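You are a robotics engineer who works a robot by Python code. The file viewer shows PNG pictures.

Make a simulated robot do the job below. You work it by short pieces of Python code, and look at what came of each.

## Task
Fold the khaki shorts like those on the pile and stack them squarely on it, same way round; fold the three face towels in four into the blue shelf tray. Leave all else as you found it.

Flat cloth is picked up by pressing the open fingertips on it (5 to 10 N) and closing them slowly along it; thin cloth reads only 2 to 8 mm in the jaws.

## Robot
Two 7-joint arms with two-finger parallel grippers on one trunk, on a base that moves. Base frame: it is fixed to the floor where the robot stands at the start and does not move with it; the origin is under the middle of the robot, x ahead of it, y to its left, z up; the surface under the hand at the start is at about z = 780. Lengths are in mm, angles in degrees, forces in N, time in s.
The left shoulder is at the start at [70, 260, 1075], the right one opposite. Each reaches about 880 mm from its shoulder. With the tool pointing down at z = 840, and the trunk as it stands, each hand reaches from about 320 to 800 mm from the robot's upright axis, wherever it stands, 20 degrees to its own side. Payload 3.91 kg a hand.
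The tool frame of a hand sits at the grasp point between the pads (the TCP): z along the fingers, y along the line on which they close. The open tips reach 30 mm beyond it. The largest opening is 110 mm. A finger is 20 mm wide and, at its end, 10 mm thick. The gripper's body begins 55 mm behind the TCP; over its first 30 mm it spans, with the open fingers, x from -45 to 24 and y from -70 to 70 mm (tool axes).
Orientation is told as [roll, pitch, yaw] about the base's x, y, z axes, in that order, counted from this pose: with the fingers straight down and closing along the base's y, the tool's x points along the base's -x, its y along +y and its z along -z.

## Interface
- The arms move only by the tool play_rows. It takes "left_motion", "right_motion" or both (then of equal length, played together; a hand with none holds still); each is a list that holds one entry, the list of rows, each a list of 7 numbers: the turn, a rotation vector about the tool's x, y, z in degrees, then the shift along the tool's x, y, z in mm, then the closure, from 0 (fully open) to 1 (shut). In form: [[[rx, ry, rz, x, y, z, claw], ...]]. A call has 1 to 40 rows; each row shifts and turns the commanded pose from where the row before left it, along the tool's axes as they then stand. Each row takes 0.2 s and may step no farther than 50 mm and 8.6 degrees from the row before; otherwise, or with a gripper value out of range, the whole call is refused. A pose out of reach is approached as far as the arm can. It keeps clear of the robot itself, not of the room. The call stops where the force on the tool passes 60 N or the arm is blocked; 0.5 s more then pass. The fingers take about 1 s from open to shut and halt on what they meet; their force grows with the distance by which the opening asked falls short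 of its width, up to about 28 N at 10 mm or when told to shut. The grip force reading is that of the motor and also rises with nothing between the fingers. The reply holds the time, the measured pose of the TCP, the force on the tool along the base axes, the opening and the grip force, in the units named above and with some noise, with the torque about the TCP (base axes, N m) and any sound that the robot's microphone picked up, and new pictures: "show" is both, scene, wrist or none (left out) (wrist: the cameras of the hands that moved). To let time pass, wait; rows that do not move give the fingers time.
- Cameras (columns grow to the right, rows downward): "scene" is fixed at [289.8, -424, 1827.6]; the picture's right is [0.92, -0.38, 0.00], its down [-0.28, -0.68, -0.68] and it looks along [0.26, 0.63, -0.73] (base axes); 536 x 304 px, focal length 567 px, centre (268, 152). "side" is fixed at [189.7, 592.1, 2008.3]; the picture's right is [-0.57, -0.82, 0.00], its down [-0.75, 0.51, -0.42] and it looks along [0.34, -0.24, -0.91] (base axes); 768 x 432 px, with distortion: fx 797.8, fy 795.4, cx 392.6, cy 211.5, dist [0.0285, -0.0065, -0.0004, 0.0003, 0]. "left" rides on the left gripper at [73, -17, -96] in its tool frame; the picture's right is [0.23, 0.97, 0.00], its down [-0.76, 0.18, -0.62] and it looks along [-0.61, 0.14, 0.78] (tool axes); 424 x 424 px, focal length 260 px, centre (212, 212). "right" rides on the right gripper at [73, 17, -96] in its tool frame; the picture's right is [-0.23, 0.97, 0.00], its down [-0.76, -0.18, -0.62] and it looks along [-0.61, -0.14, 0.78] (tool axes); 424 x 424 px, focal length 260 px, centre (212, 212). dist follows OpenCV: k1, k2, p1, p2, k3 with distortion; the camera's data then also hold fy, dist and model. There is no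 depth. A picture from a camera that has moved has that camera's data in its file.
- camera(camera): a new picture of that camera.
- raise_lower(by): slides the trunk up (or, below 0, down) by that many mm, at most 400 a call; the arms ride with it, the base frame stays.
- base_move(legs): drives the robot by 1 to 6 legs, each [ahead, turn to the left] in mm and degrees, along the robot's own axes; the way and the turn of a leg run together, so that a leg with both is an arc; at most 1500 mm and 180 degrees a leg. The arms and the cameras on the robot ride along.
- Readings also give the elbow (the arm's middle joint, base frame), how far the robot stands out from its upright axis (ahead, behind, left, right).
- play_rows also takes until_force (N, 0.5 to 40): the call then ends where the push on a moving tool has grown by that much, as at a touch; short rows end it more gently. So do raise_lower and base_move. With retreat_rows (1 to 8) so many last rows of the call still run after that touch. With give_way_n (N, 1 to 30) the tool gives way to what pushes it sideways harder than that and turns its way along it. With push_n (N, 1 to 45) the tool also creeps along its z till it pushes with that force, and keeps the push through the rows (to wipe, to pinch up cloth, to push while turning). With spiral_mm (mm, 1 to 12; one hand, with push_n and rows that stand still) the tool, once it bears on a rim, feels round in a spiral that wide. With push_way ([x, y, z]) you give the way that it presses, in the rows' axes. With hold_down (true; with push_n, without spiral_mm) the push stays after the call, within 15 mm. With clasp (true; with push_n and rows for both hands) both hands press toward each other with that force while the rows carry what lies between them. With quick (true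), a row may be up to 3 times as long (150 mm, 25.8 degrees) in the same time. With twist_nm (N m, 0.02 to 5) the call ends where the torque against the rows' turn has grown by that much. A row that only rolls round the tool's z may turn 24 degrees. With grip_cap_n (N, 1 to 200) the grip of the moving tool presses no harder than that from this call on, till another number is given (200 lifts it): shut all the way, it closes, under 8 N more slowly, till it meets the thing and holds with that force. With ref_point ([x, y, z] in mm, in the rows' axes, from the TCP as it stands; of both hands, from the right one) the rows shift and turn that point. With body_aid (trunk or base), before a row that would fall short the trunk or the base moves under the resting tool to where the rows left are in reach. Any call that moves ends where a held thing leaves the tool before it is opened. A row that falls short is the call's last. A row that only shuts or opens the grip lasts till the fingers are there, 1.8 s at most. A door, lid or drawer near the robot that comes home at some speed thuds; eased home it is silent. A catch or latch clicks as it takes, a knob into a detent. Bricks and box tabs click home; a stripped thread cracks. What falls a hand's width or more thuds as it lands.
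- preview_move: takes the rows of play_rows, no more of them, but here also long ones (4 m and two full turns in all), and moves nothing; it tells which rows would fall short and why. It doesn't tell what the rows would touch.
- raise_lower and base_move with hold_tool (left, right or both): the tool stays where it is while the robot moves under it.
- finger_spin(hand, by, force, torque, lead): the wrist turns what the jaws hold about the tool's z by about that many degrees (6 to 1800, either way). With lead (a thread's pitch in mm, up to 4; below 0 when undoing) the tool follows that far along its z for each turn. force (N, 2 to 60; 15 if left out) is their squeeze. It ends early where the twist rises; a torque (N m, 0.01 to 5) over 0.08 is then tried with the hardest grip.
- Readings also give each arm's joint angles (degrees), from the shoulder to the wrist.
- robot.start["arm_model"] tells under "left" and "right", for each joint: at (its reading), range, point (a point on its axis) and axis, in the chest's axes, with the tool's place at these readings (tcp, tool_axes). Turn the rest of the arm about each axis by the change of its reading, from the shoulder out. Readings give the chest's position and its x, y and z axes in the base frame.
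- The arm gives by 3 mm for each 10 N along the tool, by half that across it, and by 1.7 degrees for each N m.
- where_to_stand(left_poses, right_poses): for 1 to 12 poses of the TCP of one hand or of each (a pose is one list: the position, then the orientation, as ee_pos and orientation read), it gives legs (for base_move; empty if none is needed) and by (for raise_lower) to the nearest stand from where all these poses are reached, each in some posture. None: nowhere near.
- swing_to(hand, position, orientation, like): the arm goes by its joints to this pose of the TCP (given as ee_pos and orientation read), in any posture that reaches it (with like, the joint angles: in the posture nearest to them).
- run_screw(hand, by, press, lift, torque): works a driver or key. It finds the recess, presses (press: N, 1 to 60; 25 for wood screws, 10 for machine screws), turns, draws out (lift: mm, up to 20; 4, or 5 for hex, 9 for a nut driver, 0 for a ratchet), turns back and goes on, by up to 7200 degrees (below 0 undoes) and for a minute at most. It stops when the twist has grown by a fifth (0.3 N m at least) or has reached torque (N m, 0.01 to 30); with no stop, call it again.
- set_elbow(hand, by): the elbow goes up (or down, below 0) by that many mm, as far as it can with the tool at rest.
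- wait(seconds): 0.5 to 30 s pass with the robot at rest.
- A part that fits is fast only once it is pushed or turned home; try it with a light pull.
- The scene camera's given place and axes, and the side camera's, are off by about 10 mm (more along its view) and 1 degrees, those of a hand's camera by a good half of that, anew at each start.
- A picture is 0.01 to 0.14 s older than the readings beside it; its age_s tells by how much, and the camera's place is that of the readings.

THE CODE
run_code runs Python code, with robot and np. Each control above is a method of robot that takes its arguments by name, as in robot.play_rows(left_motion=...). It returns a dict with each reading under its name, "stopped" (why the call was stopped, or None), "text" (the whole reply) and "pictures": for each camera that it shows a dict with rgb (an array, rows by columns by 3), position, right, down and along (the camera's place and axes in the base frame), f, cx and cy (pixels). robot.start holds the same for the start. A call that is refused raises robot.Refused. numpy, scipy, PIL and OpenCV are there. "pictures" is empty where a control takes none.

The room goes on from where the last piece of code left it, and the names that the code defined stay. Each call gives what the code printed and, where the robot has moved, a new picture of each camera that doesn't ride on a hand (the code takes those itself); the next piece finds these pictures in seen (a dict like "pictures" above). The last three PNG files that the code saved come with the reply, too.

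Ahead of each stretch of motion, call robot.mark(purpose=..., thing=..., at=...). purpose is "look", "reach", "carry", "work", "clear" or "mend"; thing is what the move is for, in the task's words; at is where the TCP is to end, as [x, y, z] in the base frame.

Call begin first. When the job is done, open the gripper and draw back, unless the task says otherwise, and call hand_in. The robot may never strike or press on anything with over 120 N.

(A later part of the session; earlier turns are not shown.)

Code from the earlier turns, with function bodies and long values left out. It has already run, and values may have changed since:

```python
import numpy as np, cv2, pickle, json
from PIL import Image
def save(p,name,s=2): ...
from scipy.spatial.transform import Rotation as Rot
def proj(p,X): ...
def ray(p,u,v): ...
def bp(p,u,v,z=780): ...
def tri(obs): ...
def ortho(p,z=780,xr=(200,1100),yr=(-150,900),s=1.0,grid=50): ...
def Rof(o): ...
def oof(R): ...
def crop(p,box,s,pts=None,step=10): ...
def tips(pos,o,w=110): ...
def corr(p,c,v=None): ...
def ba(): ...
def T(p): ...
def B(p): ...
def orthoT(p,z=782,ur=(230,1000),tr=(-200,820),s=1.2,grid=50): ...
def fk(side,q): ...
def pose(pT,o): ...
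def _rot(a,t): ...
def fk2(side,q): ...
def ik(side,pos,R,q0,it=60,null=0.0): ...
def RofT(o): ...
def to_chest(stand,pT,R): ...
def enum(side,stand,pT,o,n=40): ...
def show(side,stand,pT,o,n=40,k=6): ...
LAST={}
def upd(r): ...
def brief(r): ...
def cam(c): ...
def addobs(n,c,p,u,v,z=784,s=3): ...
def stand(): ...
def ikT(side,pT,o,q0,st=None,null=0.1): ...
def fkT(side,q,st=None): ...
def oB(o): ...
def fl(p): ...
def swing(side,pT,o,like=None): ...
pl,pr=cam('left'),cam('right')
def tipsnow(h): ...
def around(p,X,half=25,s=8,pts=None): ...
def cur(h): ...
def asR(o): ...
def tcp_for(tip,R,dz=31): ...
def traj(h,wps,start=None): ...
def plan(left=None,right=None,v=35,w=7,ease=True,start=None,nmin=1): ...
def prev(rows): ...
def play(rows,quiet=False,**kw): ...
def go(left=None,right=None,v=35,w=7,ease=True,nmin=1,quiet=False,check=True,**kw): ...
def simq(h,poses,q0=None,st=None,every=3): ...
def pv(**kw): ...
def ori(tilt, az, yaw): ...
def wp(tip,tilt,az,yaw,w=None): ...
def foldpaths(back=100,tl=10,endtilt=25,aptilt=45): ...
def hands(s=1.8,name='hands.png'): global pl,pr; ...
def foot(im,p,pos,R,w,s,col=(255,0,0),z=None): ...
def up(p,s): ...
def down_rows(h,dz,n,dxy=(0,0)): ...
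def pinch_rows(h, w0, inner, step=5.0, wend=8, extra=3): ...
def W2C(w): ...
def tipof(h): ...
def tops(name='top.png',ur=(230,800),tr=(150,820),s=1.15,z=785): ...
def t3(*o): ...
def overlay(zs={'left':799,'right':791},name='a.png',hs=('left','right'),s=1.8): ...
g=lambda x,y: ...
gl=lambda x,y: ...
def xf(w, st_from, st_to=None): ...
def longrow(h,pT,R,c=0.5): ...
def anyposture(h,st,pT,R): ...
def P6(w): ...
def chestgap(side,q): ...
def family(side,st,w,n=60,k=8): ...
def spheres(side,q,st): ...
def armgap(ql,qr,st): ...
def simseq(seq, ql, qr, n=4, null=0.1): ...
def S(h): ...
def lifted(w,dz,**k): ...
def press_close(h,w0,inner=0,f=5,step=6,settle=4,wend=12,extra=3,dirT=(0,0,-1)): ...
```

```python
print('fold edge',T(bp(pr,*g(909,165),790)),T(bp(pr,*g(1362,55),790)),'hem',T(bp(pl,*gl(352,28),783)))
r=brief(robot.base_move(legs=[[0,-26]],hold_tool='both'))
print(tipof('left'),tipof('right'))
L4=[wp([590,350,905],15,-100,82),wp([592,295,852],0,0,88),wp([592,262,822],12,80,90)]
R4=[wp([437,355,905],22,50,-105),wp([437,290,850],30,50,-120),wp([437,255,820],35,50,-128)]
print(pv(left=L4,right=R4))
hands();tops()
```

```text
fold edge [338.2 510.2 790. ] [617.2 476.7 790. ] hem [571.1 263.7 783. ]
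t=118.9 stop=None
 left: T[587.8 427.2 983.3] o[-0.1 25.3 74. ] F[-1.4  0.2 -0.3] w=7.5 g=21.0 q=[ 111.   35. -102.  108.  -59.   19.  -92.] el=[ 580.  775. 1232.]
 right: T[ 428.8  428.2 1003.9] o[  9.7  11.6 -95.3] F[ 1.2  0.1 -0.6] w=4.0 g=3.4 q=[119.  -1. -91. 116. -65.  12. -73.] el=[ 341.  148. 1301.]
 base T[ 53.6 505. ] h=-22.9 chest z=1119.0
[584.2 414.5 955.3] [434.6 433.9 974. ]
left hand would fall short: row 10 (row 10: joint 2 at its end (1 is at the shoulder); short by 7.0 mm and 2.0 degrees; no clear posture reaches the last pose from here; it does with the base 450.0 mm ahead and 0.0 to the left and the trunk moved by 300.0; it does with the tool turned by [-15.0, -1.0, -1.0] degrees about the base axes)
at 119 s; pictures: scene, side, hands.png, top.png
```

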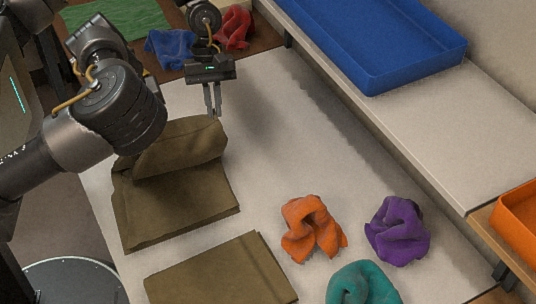

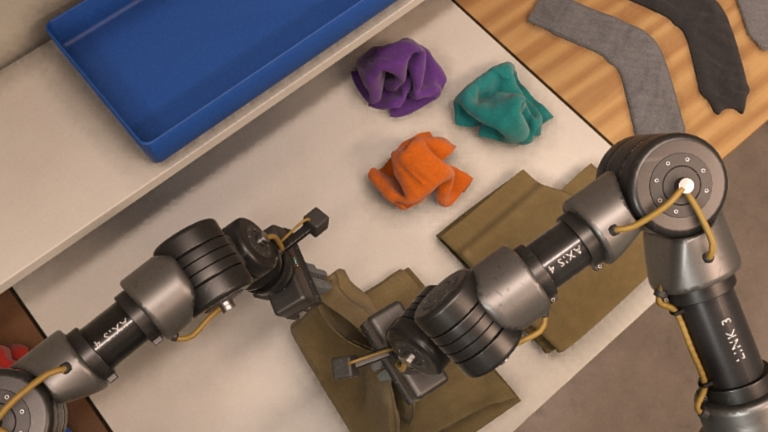

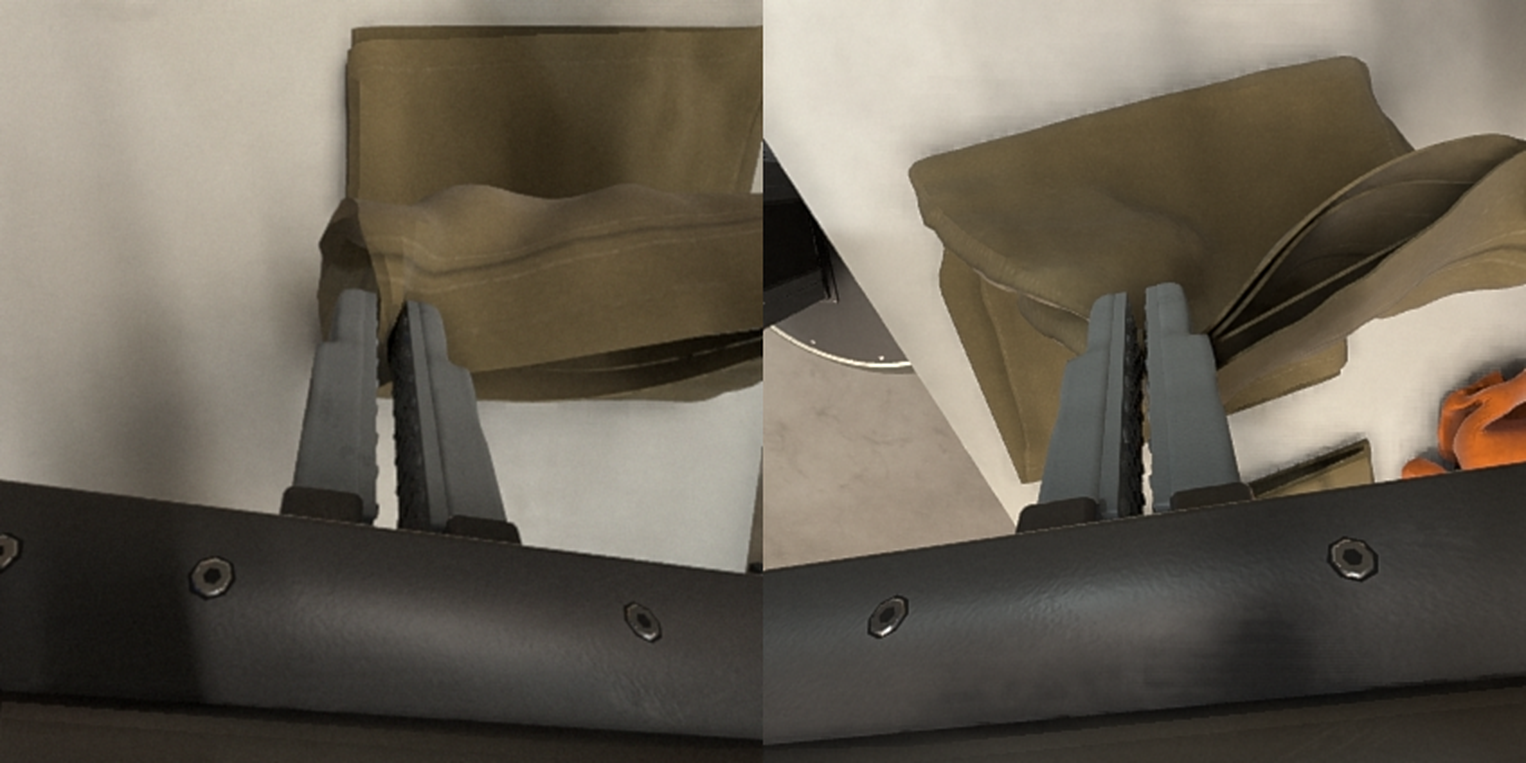

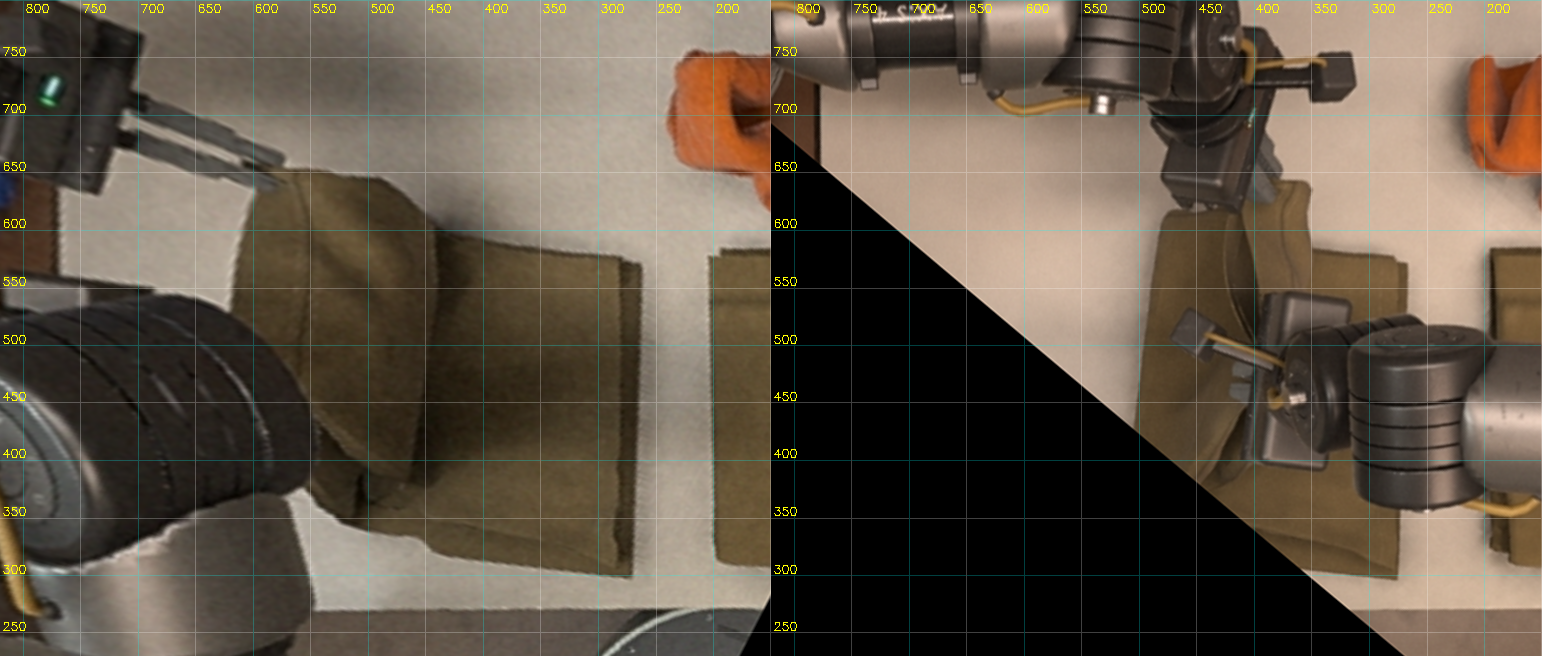

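```python
L4=[wp([590,350,905],12,-100,82),wp([592,292,852],3,80,88)]
R4=[wp([437,345,908],24,55,-105),wp([437,272,852],38,55,-120)]
print(pv(left=L4,right=R4))
r=go(left=L4,right=R4,v=28)
hands();tops()
```

```text
every row is in reach
t=121.5 stop=None
 left: T[591.2 289.6 883. ] o[-0.4 -3.  88.2] F[-2.1 -0.1 -0.5] w=3.6 g=28.5 q=[ 106.   -8. -118.   67.  -71.   26.  -84.] el=[ 522.  504. 1207.]
 right: T[426.2 255.7 876.3] o[   4.3   37.9 -118.5] F[1.2 1.  0.8] w=2.5 g=27.9 q=[ 90.  40. -98. 128. -45. -11. -90.] el=[ 222.  -84. 1116.]
 base T[ 53.6 505. ] h=-22.9 chest z=1119.0
 EXTRA: left joints allow a turn about the tool's z of: [110.0, -260.0] | right joints allow a turn about the tool's z of: [260.0, -80.0]
at 122 s; pictures: scene, side, hands.png, top.png
```

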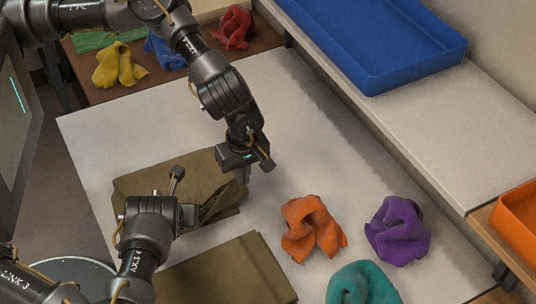

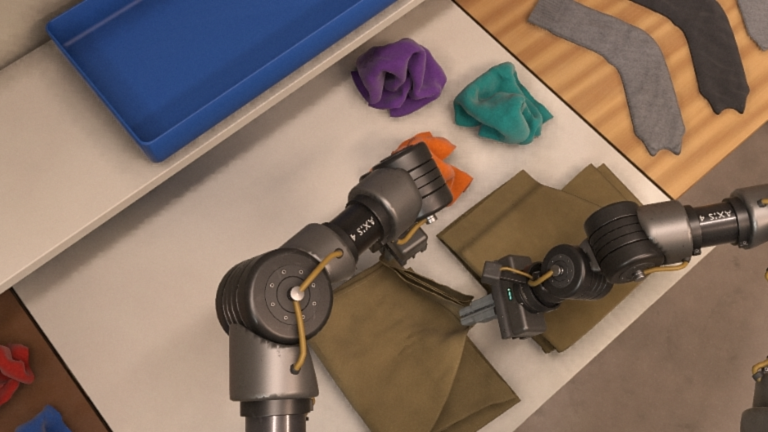

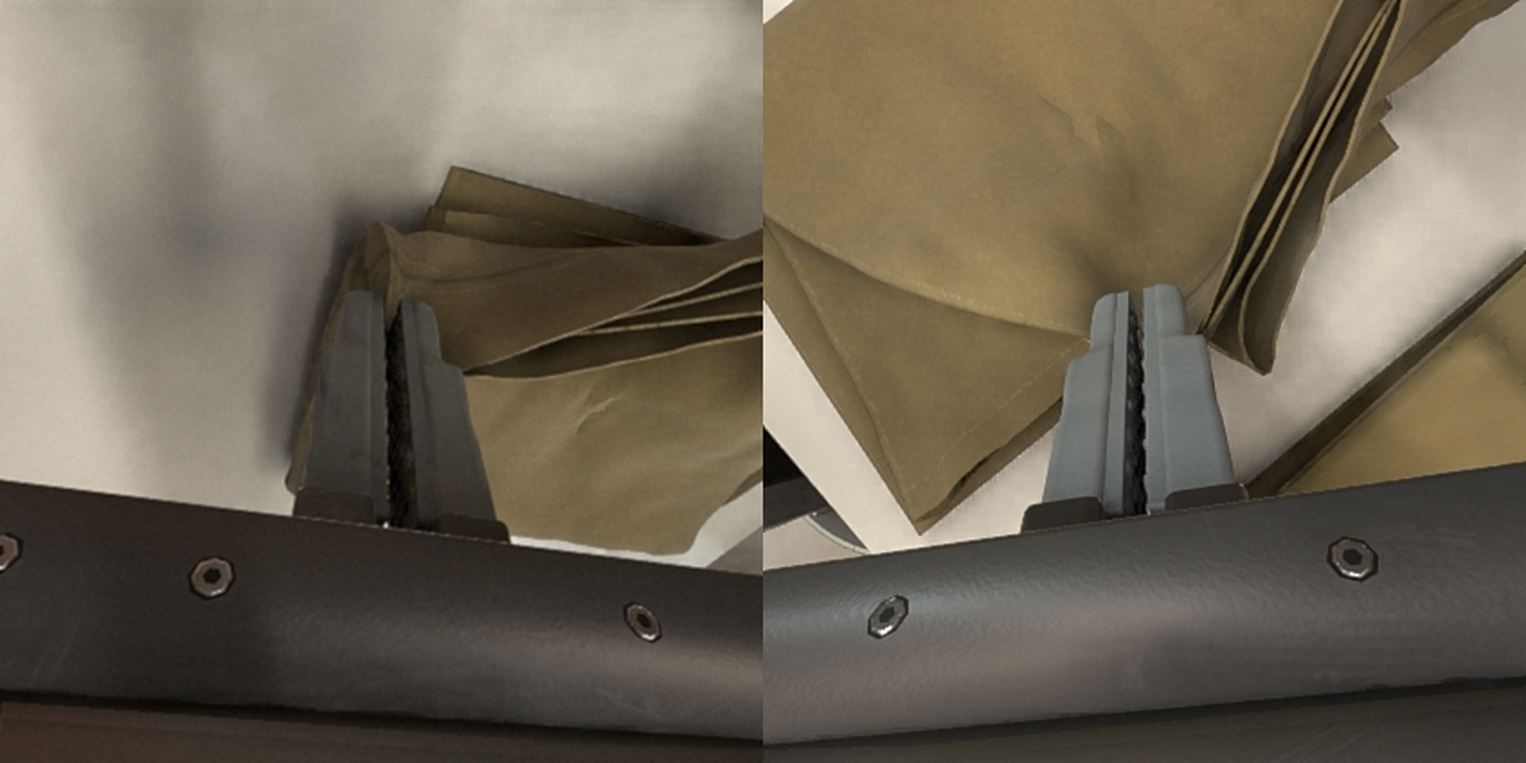

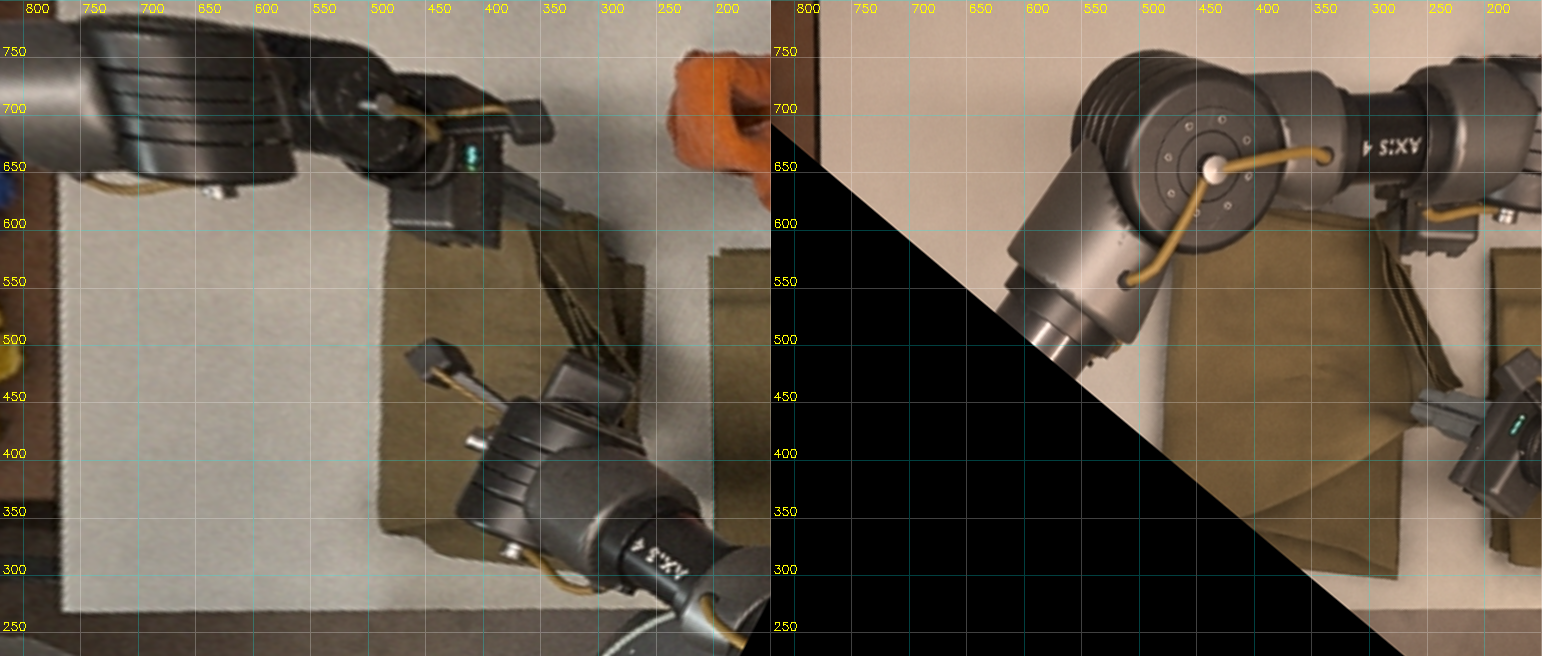

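```python
R5=[wp([436,240,828],44,60,-122),wp([434,218,814],48,65,-122)]
for t_,tl_ in((222,0),(222,8),(230,0),(235,3)):
    L5=[wp([594,255,830],tl_/2,-90,88),wp([596,t_,816],tl_,-90,88)]
    print(t_,tl_,pv(left=L5,right=R5))
```

```text
222 0 every row is in reach
222 8 every row is in reach
230 0 every row is in reach
235 3 every row is in reach
at 122 s; pictures: scene, side
```

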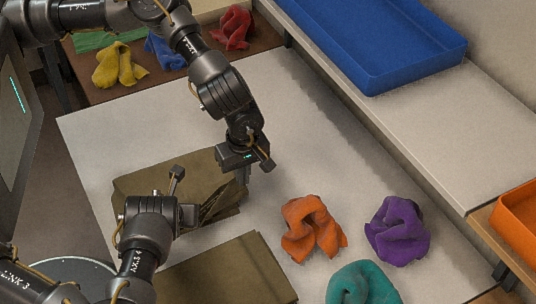

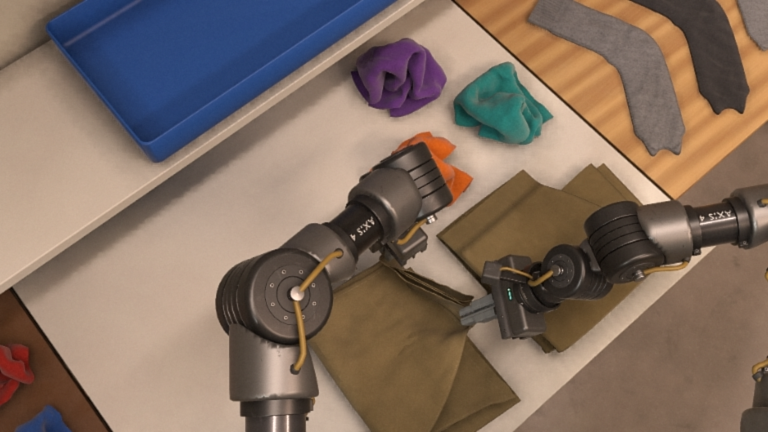

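```python
L5=[wp([594,260,830],2,90,88),wp([596,236,815],0,90,88)]
r=go(left=L5,right=R5,v=18,quiet=True)
hands(name='h1.png')
robot.mark(purpose='clear',thing='khaki shorts',at=fl(B([420,180,920])))
tl,tr_=tipof('left'),tipof('right')
LL=[wp(tl+[0,-2,0],0,90,88,22),wp(tl+[0,-8,12],3,-90,88,40),wp(tl+[0,0,50],5,-90,88,50),wp(tl+[0,50,95],8,-90,80,50)]
RR=[wp(tr_+[0,-2,0],48,65,-122,22),wp(tr_+[-5,-14,10],46,65,-122,40),wp(tr_+[-10,-25,45],35,65,-115,50),wp(tr_+[-20,-10,95],20,65,-100,50)]
print(pv(left=LL,right=RR))
r=go(left=LL,right=RR,v=20)
hands();tops()
```

```text
every row is in reach
t=126.7 stop=None
 left: T[596.  290.6 940.9] o[-1.5  8.1 80. ] F[ 0.   0.3 -0.5] w=49.5 g=0.1 q=[ 111.    2. -111.   78.  -66.   23.  -88.] el=[ 545.  563. 1243.]
 right: T[409.9 198.7 938.4] o[  4.9  19.2 -99. ] F[-0.7 -0.2  0.2] w=49.1 g=0.0 q=[ 106.   37.  -97.  124.  -65.   12. -102.] el=[ 226.  -70. 1202.]
 base T[ 53.6 505. ] h=-22.9 chest z=1118.9
 EXTRA: left joints allow a turn about the tool's z of: [100.0, -260.0] | right joints allow a turn about the tool's z of: [270.0, -70.0]
at 127 s; pictures: scene, side, h1.png, hands.png, top.png
```

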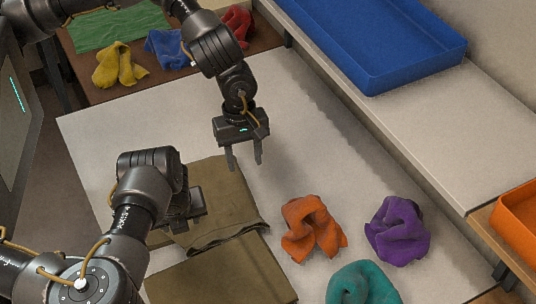

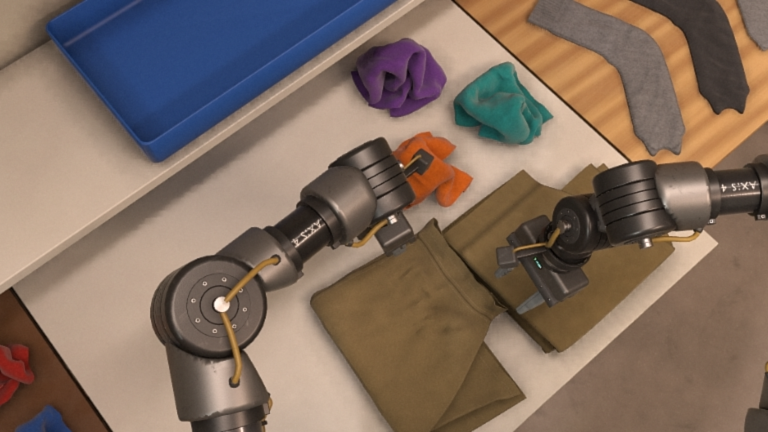

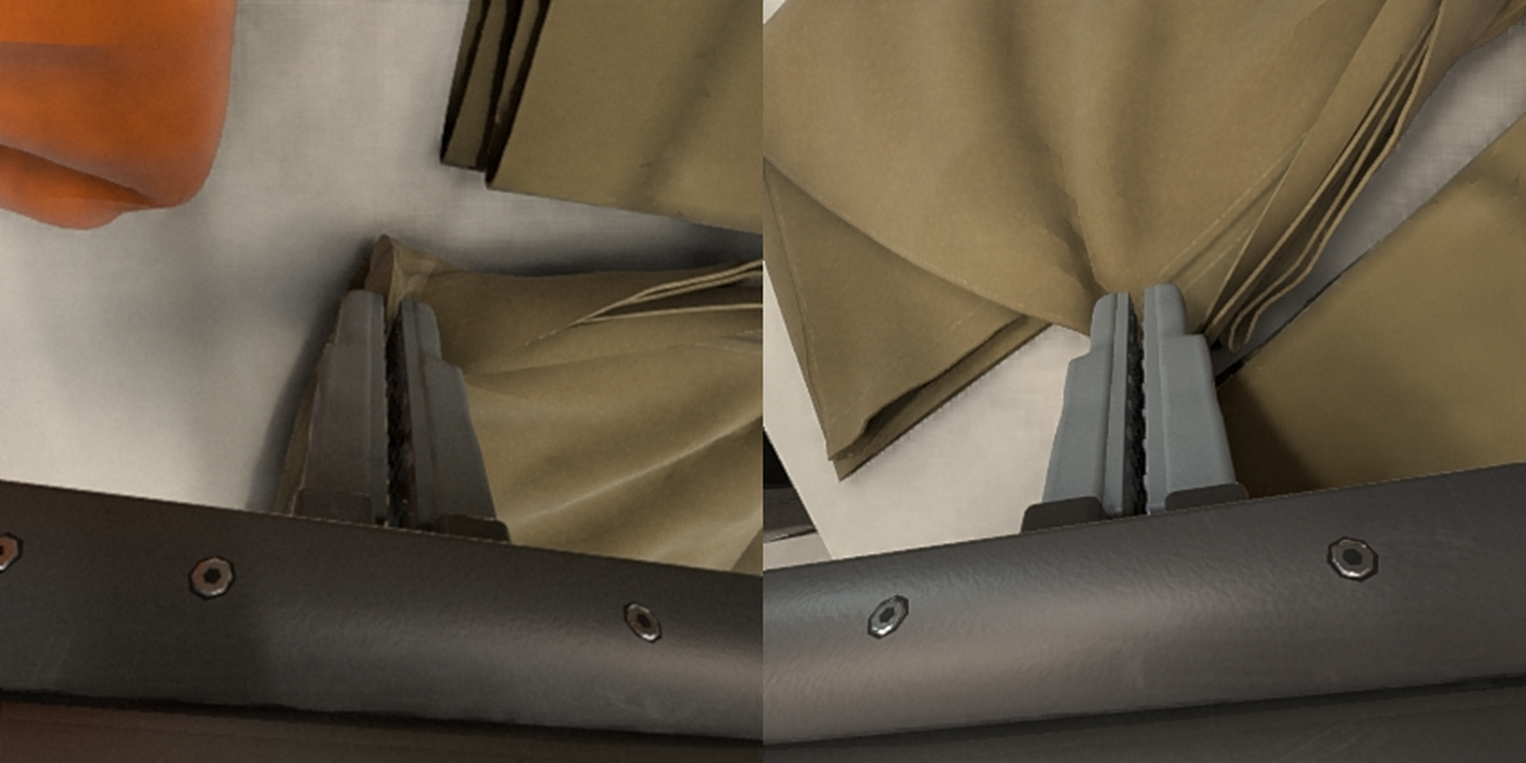

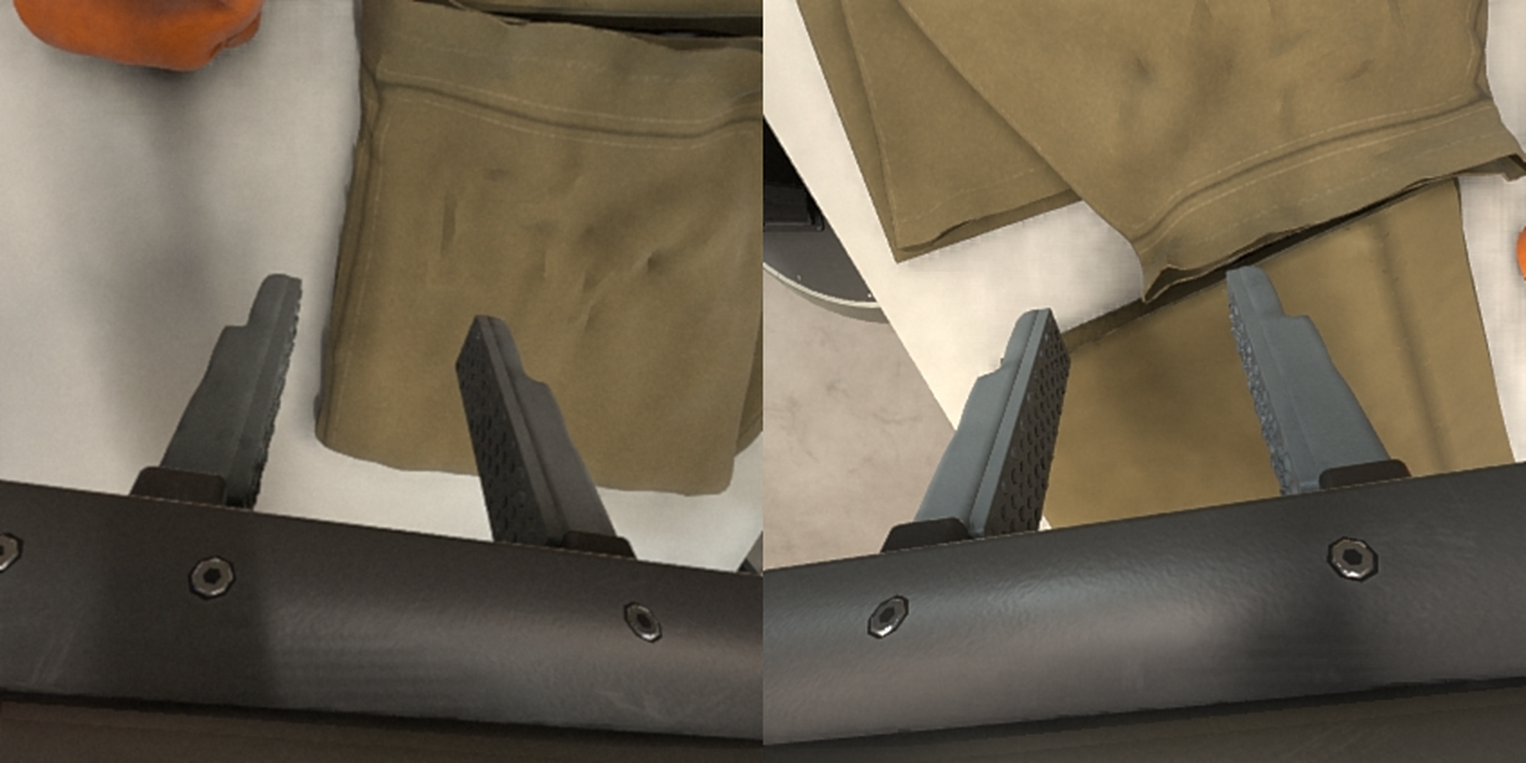

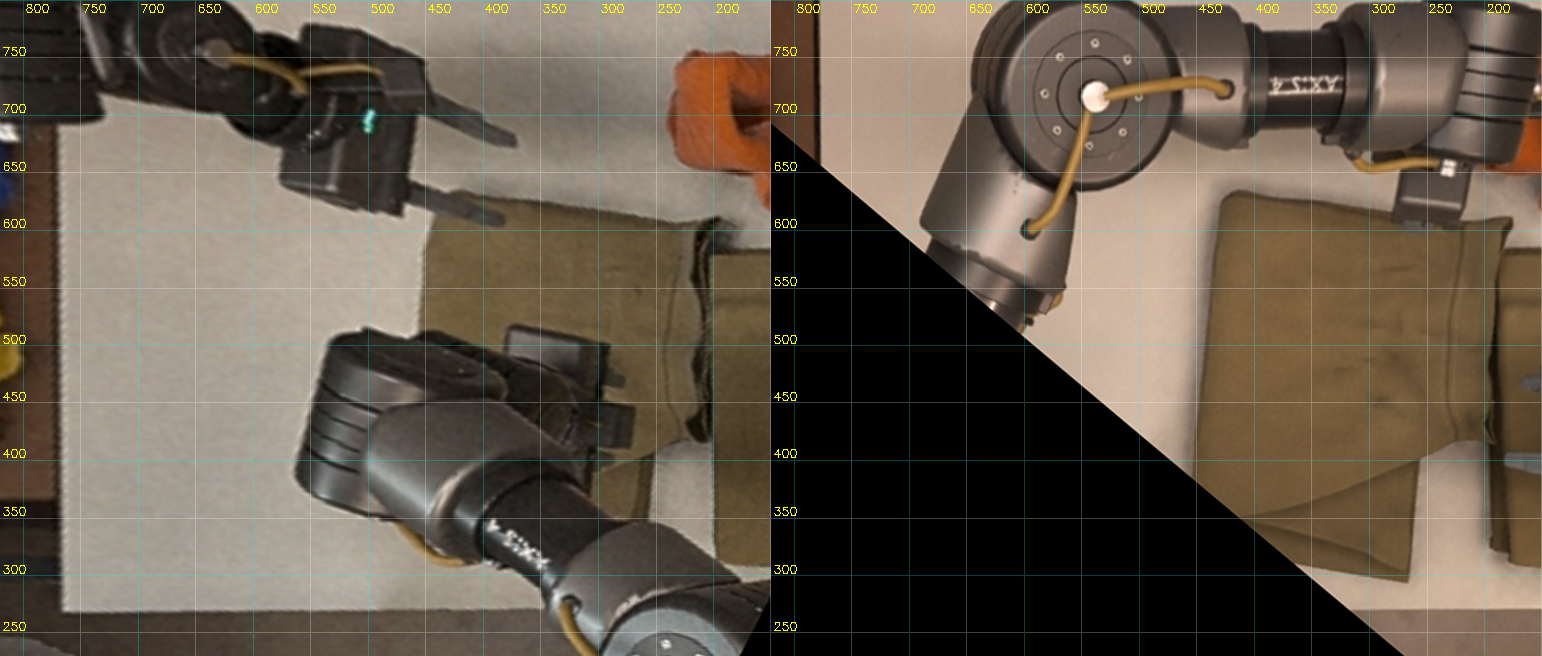

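```python
print(T(bp(pl,*gl(316,437),795)),T(bp(pl,*gl(728,490),795)))
robot.mark(purpose='reach',thing='folded khaki shorts, fold edge',at=fl(B([385,440,820])))
r=brief(robot.base_move(legs=[[0,19]]))
Fh=wp([588,425,850],10,-95,175,56);Nh=wp([385,442,850],10,-95,175,56)
print(pv(left=[Fh],right=[Nh]))
r=go(left=[Fh],right=[Nh],v=30,w=8)
hands();tops()
```

```text
[630.8 421.8 795. ] [329.4 459.6 795. ]
t=128.3 stop=None
 left: T[636.7 480.  940.8] o[-1.4  8.  99.3] F[-0.4  0.7  0.1] w=49.5 g=0.1 q=[ 111.    2. -111.   78.  -66.   23.  -88.] el=[ 499.  721. 1243.]
 right: T[490.9 331.3 937.8] o[  4.9  19.3 -79.7] F[-0.4 -0.6  0.7] w=49.1 g=0.1 q=[ 106.   37.  -98.  124.  -64.   12. -102.] el=[ 406.   19. 1205.]
 base T[ 58.4 505.9] h=-3.5 chest z=1119.5
every row is in reach
t=132.0 stop=None
 left: T[588.6 431.5 880.7] o[ 10.   -0.1 174.7] F[-0.4  0.6 -0.3] w=55.5 g=0.0 q=[ 100.   -1. -102.   79.  -69.   14.   -9.] el=[ 512.  700. 1177.]
 right: T[386.2 448.8 880.3] o[ 10.1   0.  174.8] F[ 0.3  0.5 -0.2] w=55.1 g=0.1 q=[ 112.   -7. -108.  125.  -69.   14.   41.] el=[ 463.  295. 1251.]
 base T[ 58.4 505.9] h=-3.5 chest z=1119.5
 EXTRA: left joints allow a turn about the tool's z of: [190.0, -180.0] | right joints allow a turn about the tool's z of: [130.0, -210.0]
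at 132 s; pictures: scene, side, hands.png, top.png
```

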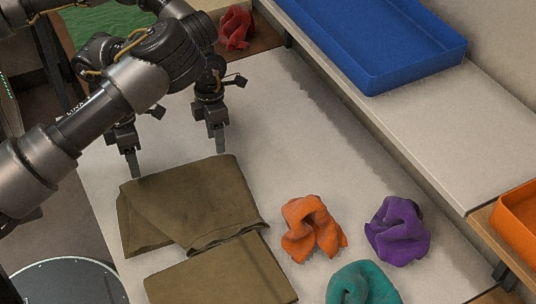

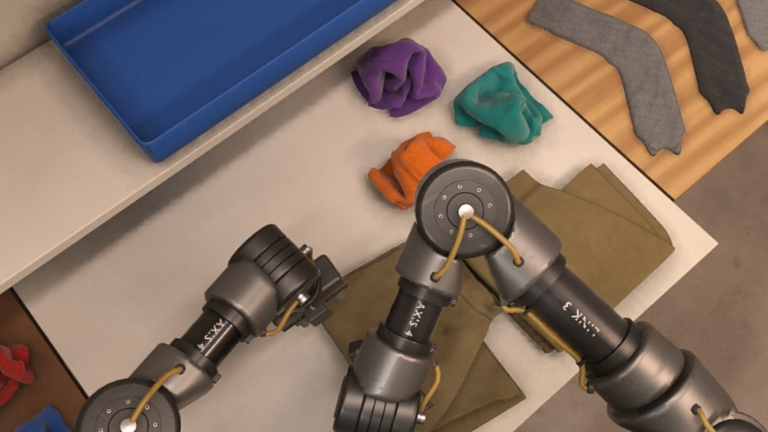

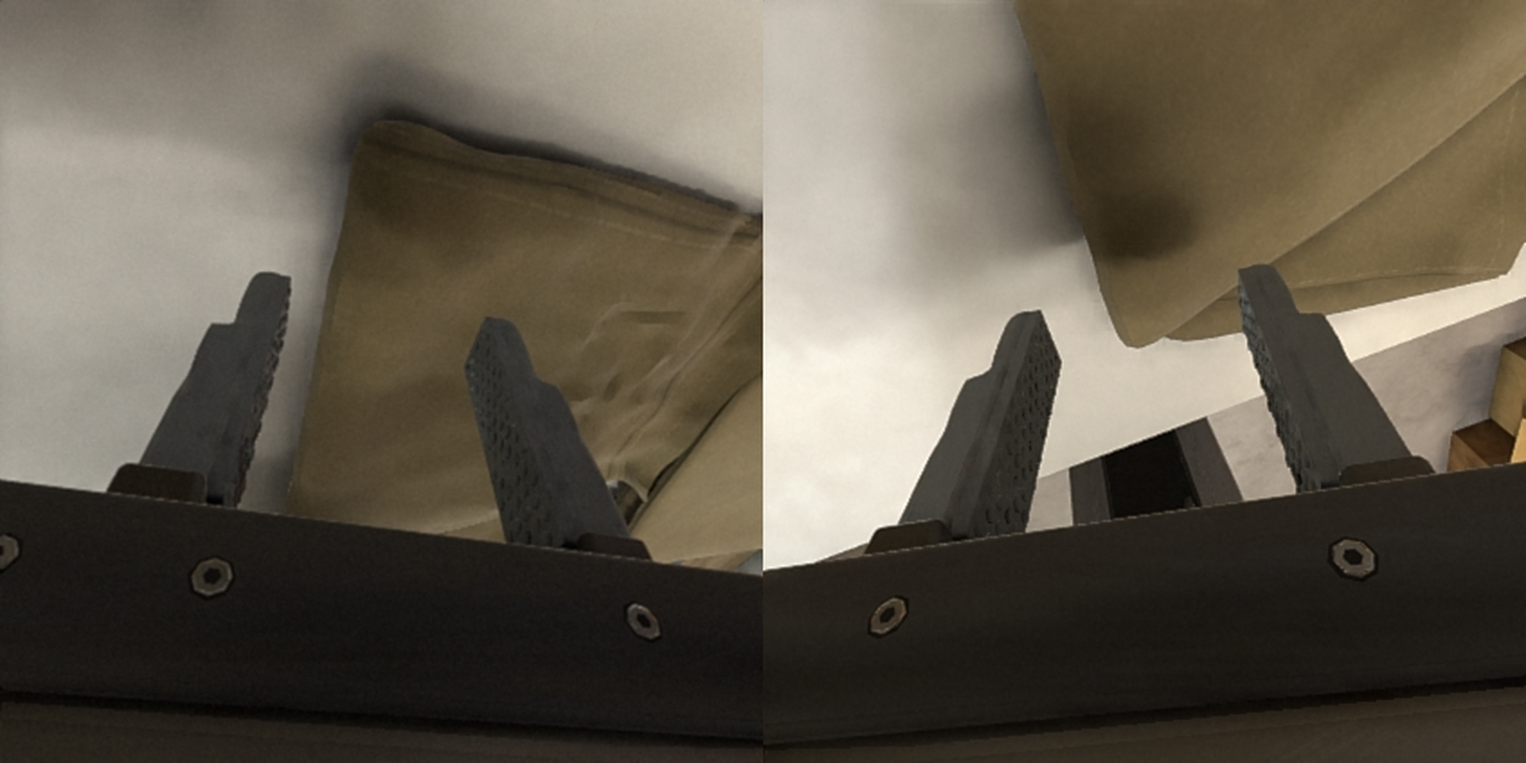

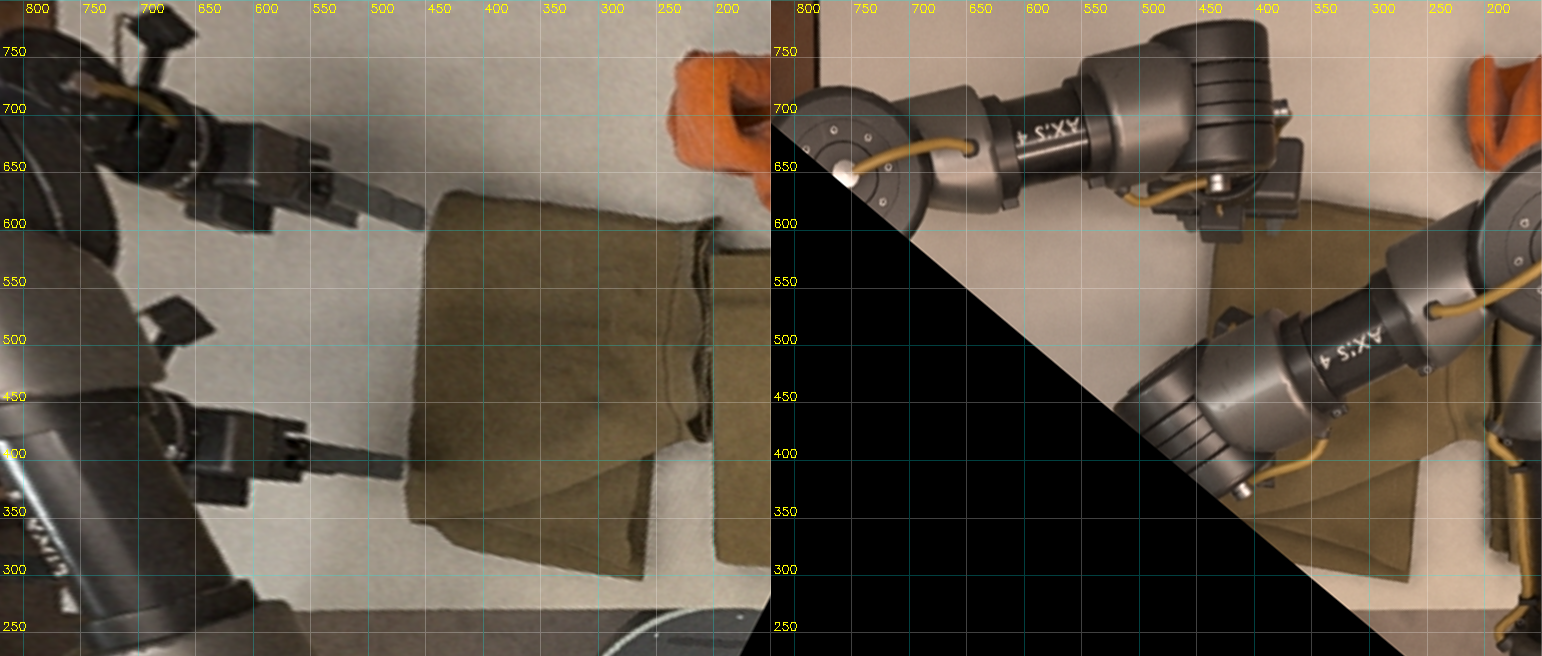

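```python
ps=cam('scene')
print('far corner');t3((pl,*gl(372,124)),(ps,232,153.5))
print('near corner');t3((pr,*g(1133,348)),(ps,119,186))
for px in((345,200),(330,285),(310,400),(290,500)): print(T(bp(pl,*gl(*px),796)))
for px in((1020,20),(1050,130),(1087,240),(1115,320)): print(T(bp(pr,*g(*px),796)))
Image.fromarray(np.hstack([orthoT(pl,798,(450,680),(300,500),3),orthoT(pr,795,(270,500),(300,500),3)])).save('a.png')
def scoop(P,az,yaw,sgn,w0=52,w1=10,dz=10,th0=10,th1=32,n=9,push=0):
    # P: inner fingertip edge (stands still); sgn: tool-y sign of the inner finger
    out=[]
    for w in np.linspace(w0,w1,n):
        th=np.clip(np.degrees(np.arcsin(min(1,dz/(w+10)))),th0,th1);R=ori(th,az,yaw)
        out.append((np.array(P,float)-R@[0,sgn*w/2,30],R,w))
    return out
print(ori(10,-95,175)[:,1])
```

```text
far corner
[629.1 426.6 796.3] [array([-1.3,  2.2]), array([0.6, 0. ])]
near corner
[344.1 451.1 801. ] [array([ 0.3, -0.9]), array([-0.3, -0.2])]
[604.3 432.8 796. ]
[568.9 436.  796. ]
[503.4 441.8 796. ]
[419.6 450.8 796. ]
[462.7 446.7 796. ]
[433.4 450.4 796. ]
[394.2 452.8 796. ]
[357.  454.5 796. ]
[-0.1 -1.   0.2]
at 132 s; pictures: a.png
```

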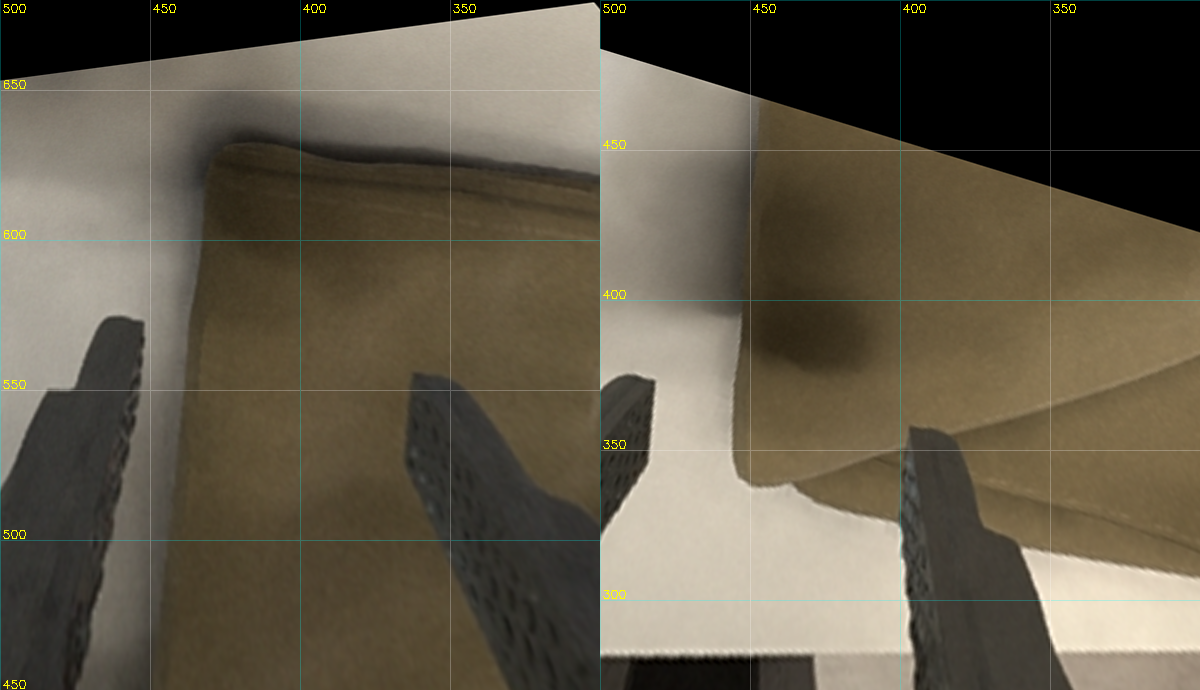

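```python
SF=scoop([589,396,791],-95,175,+1,w0=50);SN=scoop([382,415,791],-95,175,+1,w0=50)
print(pv(left=[lifted(SF[0],20)]+SF,right=[lifted(SN[0],20)]+SN))
r=go(left=[lifted(SF[0],22),SF[0]],right=[lifted(SN[0],22),SN[0]],v=15,until_force=4)
hands()
```

```text
every row is in reach
t=135.1 stop=None
 left: T[592.2 426.1 816.2] o[ 10.1  -0.2 175.4] F[-0.9  0.7  1.2] w=49.7 g=0.3 q=[  93.   -3. -106.   75.  -66.   10.  -11.] el=[ 515.  688. 1133.]
 right: T[384.4 444.7 816.6] o[ 10.1  -0.1 174.9] F[0.  0.8 0.6] w=49.1 g=0.0 q=[ 104.   -9. -115.  123.  -68.    5.   40.] el=[ 476.  307. 1198.]
 base T[ 58.4 505.9] h=-3.5 chest z=1118.7
 EXTRA: left joints allow a turn about the tool's z of: [180.0, -190.0] | right joints allow a turn about the tool's z of: [130.0, -210.0]
at 135 s; pictures: scene, side, hands.png
```

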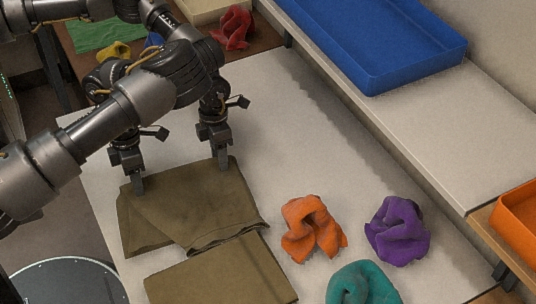

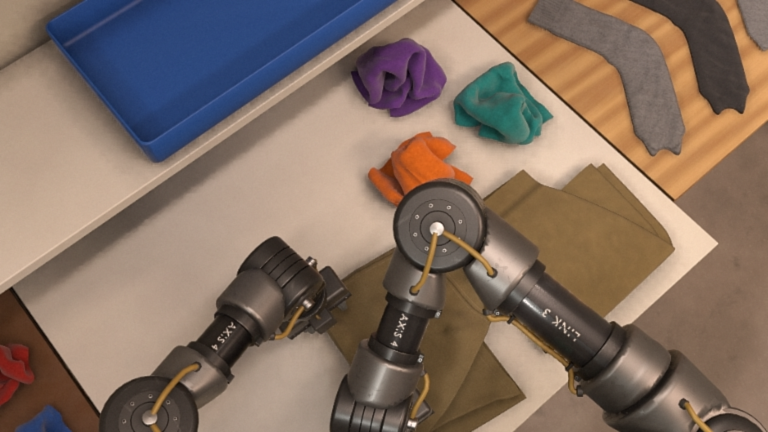

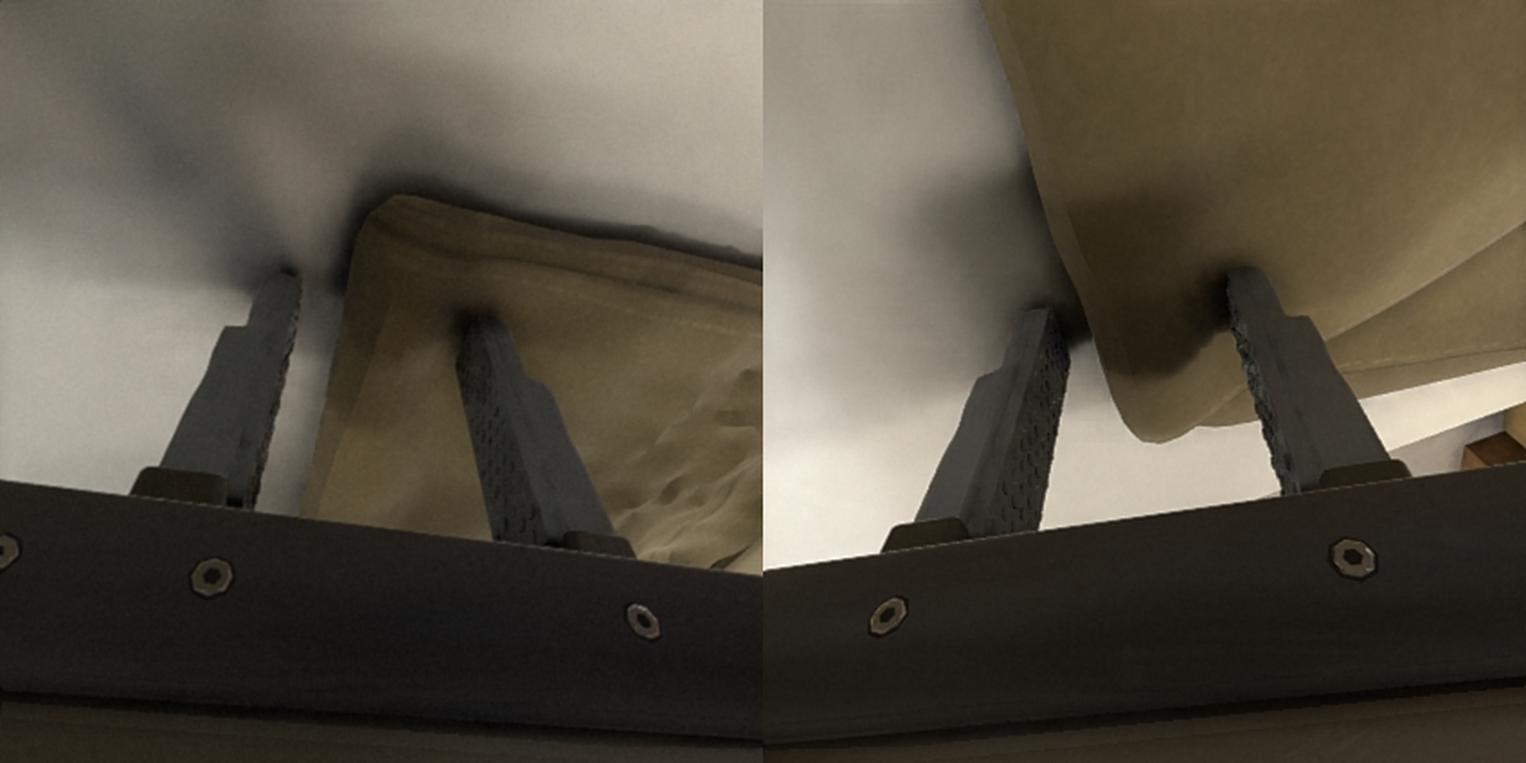

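```python
SF=scoop([589,396,789.5],-95,175,+1,w0=50,dz=8.7,th0=8.3,th1=28);SN=scoop([382,415,789.5],-95,175,+1,w0=50,dz=8.7,th0=8.3,th1=28)
def rows_from(h,ws,start=None):
    p,R=start or cur(h);rows=[]
    for q,Rn,w in ws:
        Rn=asR(Rn);rows.append([*map(float,np.degrees(Rot.from_matrix(R.T@Rn).as_rotvec())),*map(float,R.T@(np.array(q)-p)),W2C(w)]);p,R=np.array(q),Rn
    return rows
rl=rows_from('left',SF)+[[0,0,0,0,0,0,1.0]]*3;rr=rows_from('right',SN)+[[0,0,0,0,0,0,1.0]]*3
r=play({'left':rl,'right':rr})
hands()
```

```text
t=138.1 stop=None
 left: T[589.9 414.  815.2] o[ 26.    0.5 174.9] F[-0.3  1.4  2.2] w=11.6 g=27.6 q=[  88.    6. -100.   82.  -54.    6.  -14.] el=[ 520.  749. 1099.]
 right: T[383.2 433.3 815.1] o[ 25.8   0.2 175.1] F[0.9 1.1 2.1] w=13.0 g=26.0 q=[ 105.  -18. -118.  115.  -74.   16.   38.] el=[ 462.  367. 1194.]
 base T[ 58.4 505.9] h=-3.5 chest z=1118.7
 EXTRA: left joints allow a turn about the tool's z of: [180.0, -200.0] | right joints allow a turn about the tool's z of: [130.0, -170.0]
at 138 s; pictures: scene, side, hands.png
```

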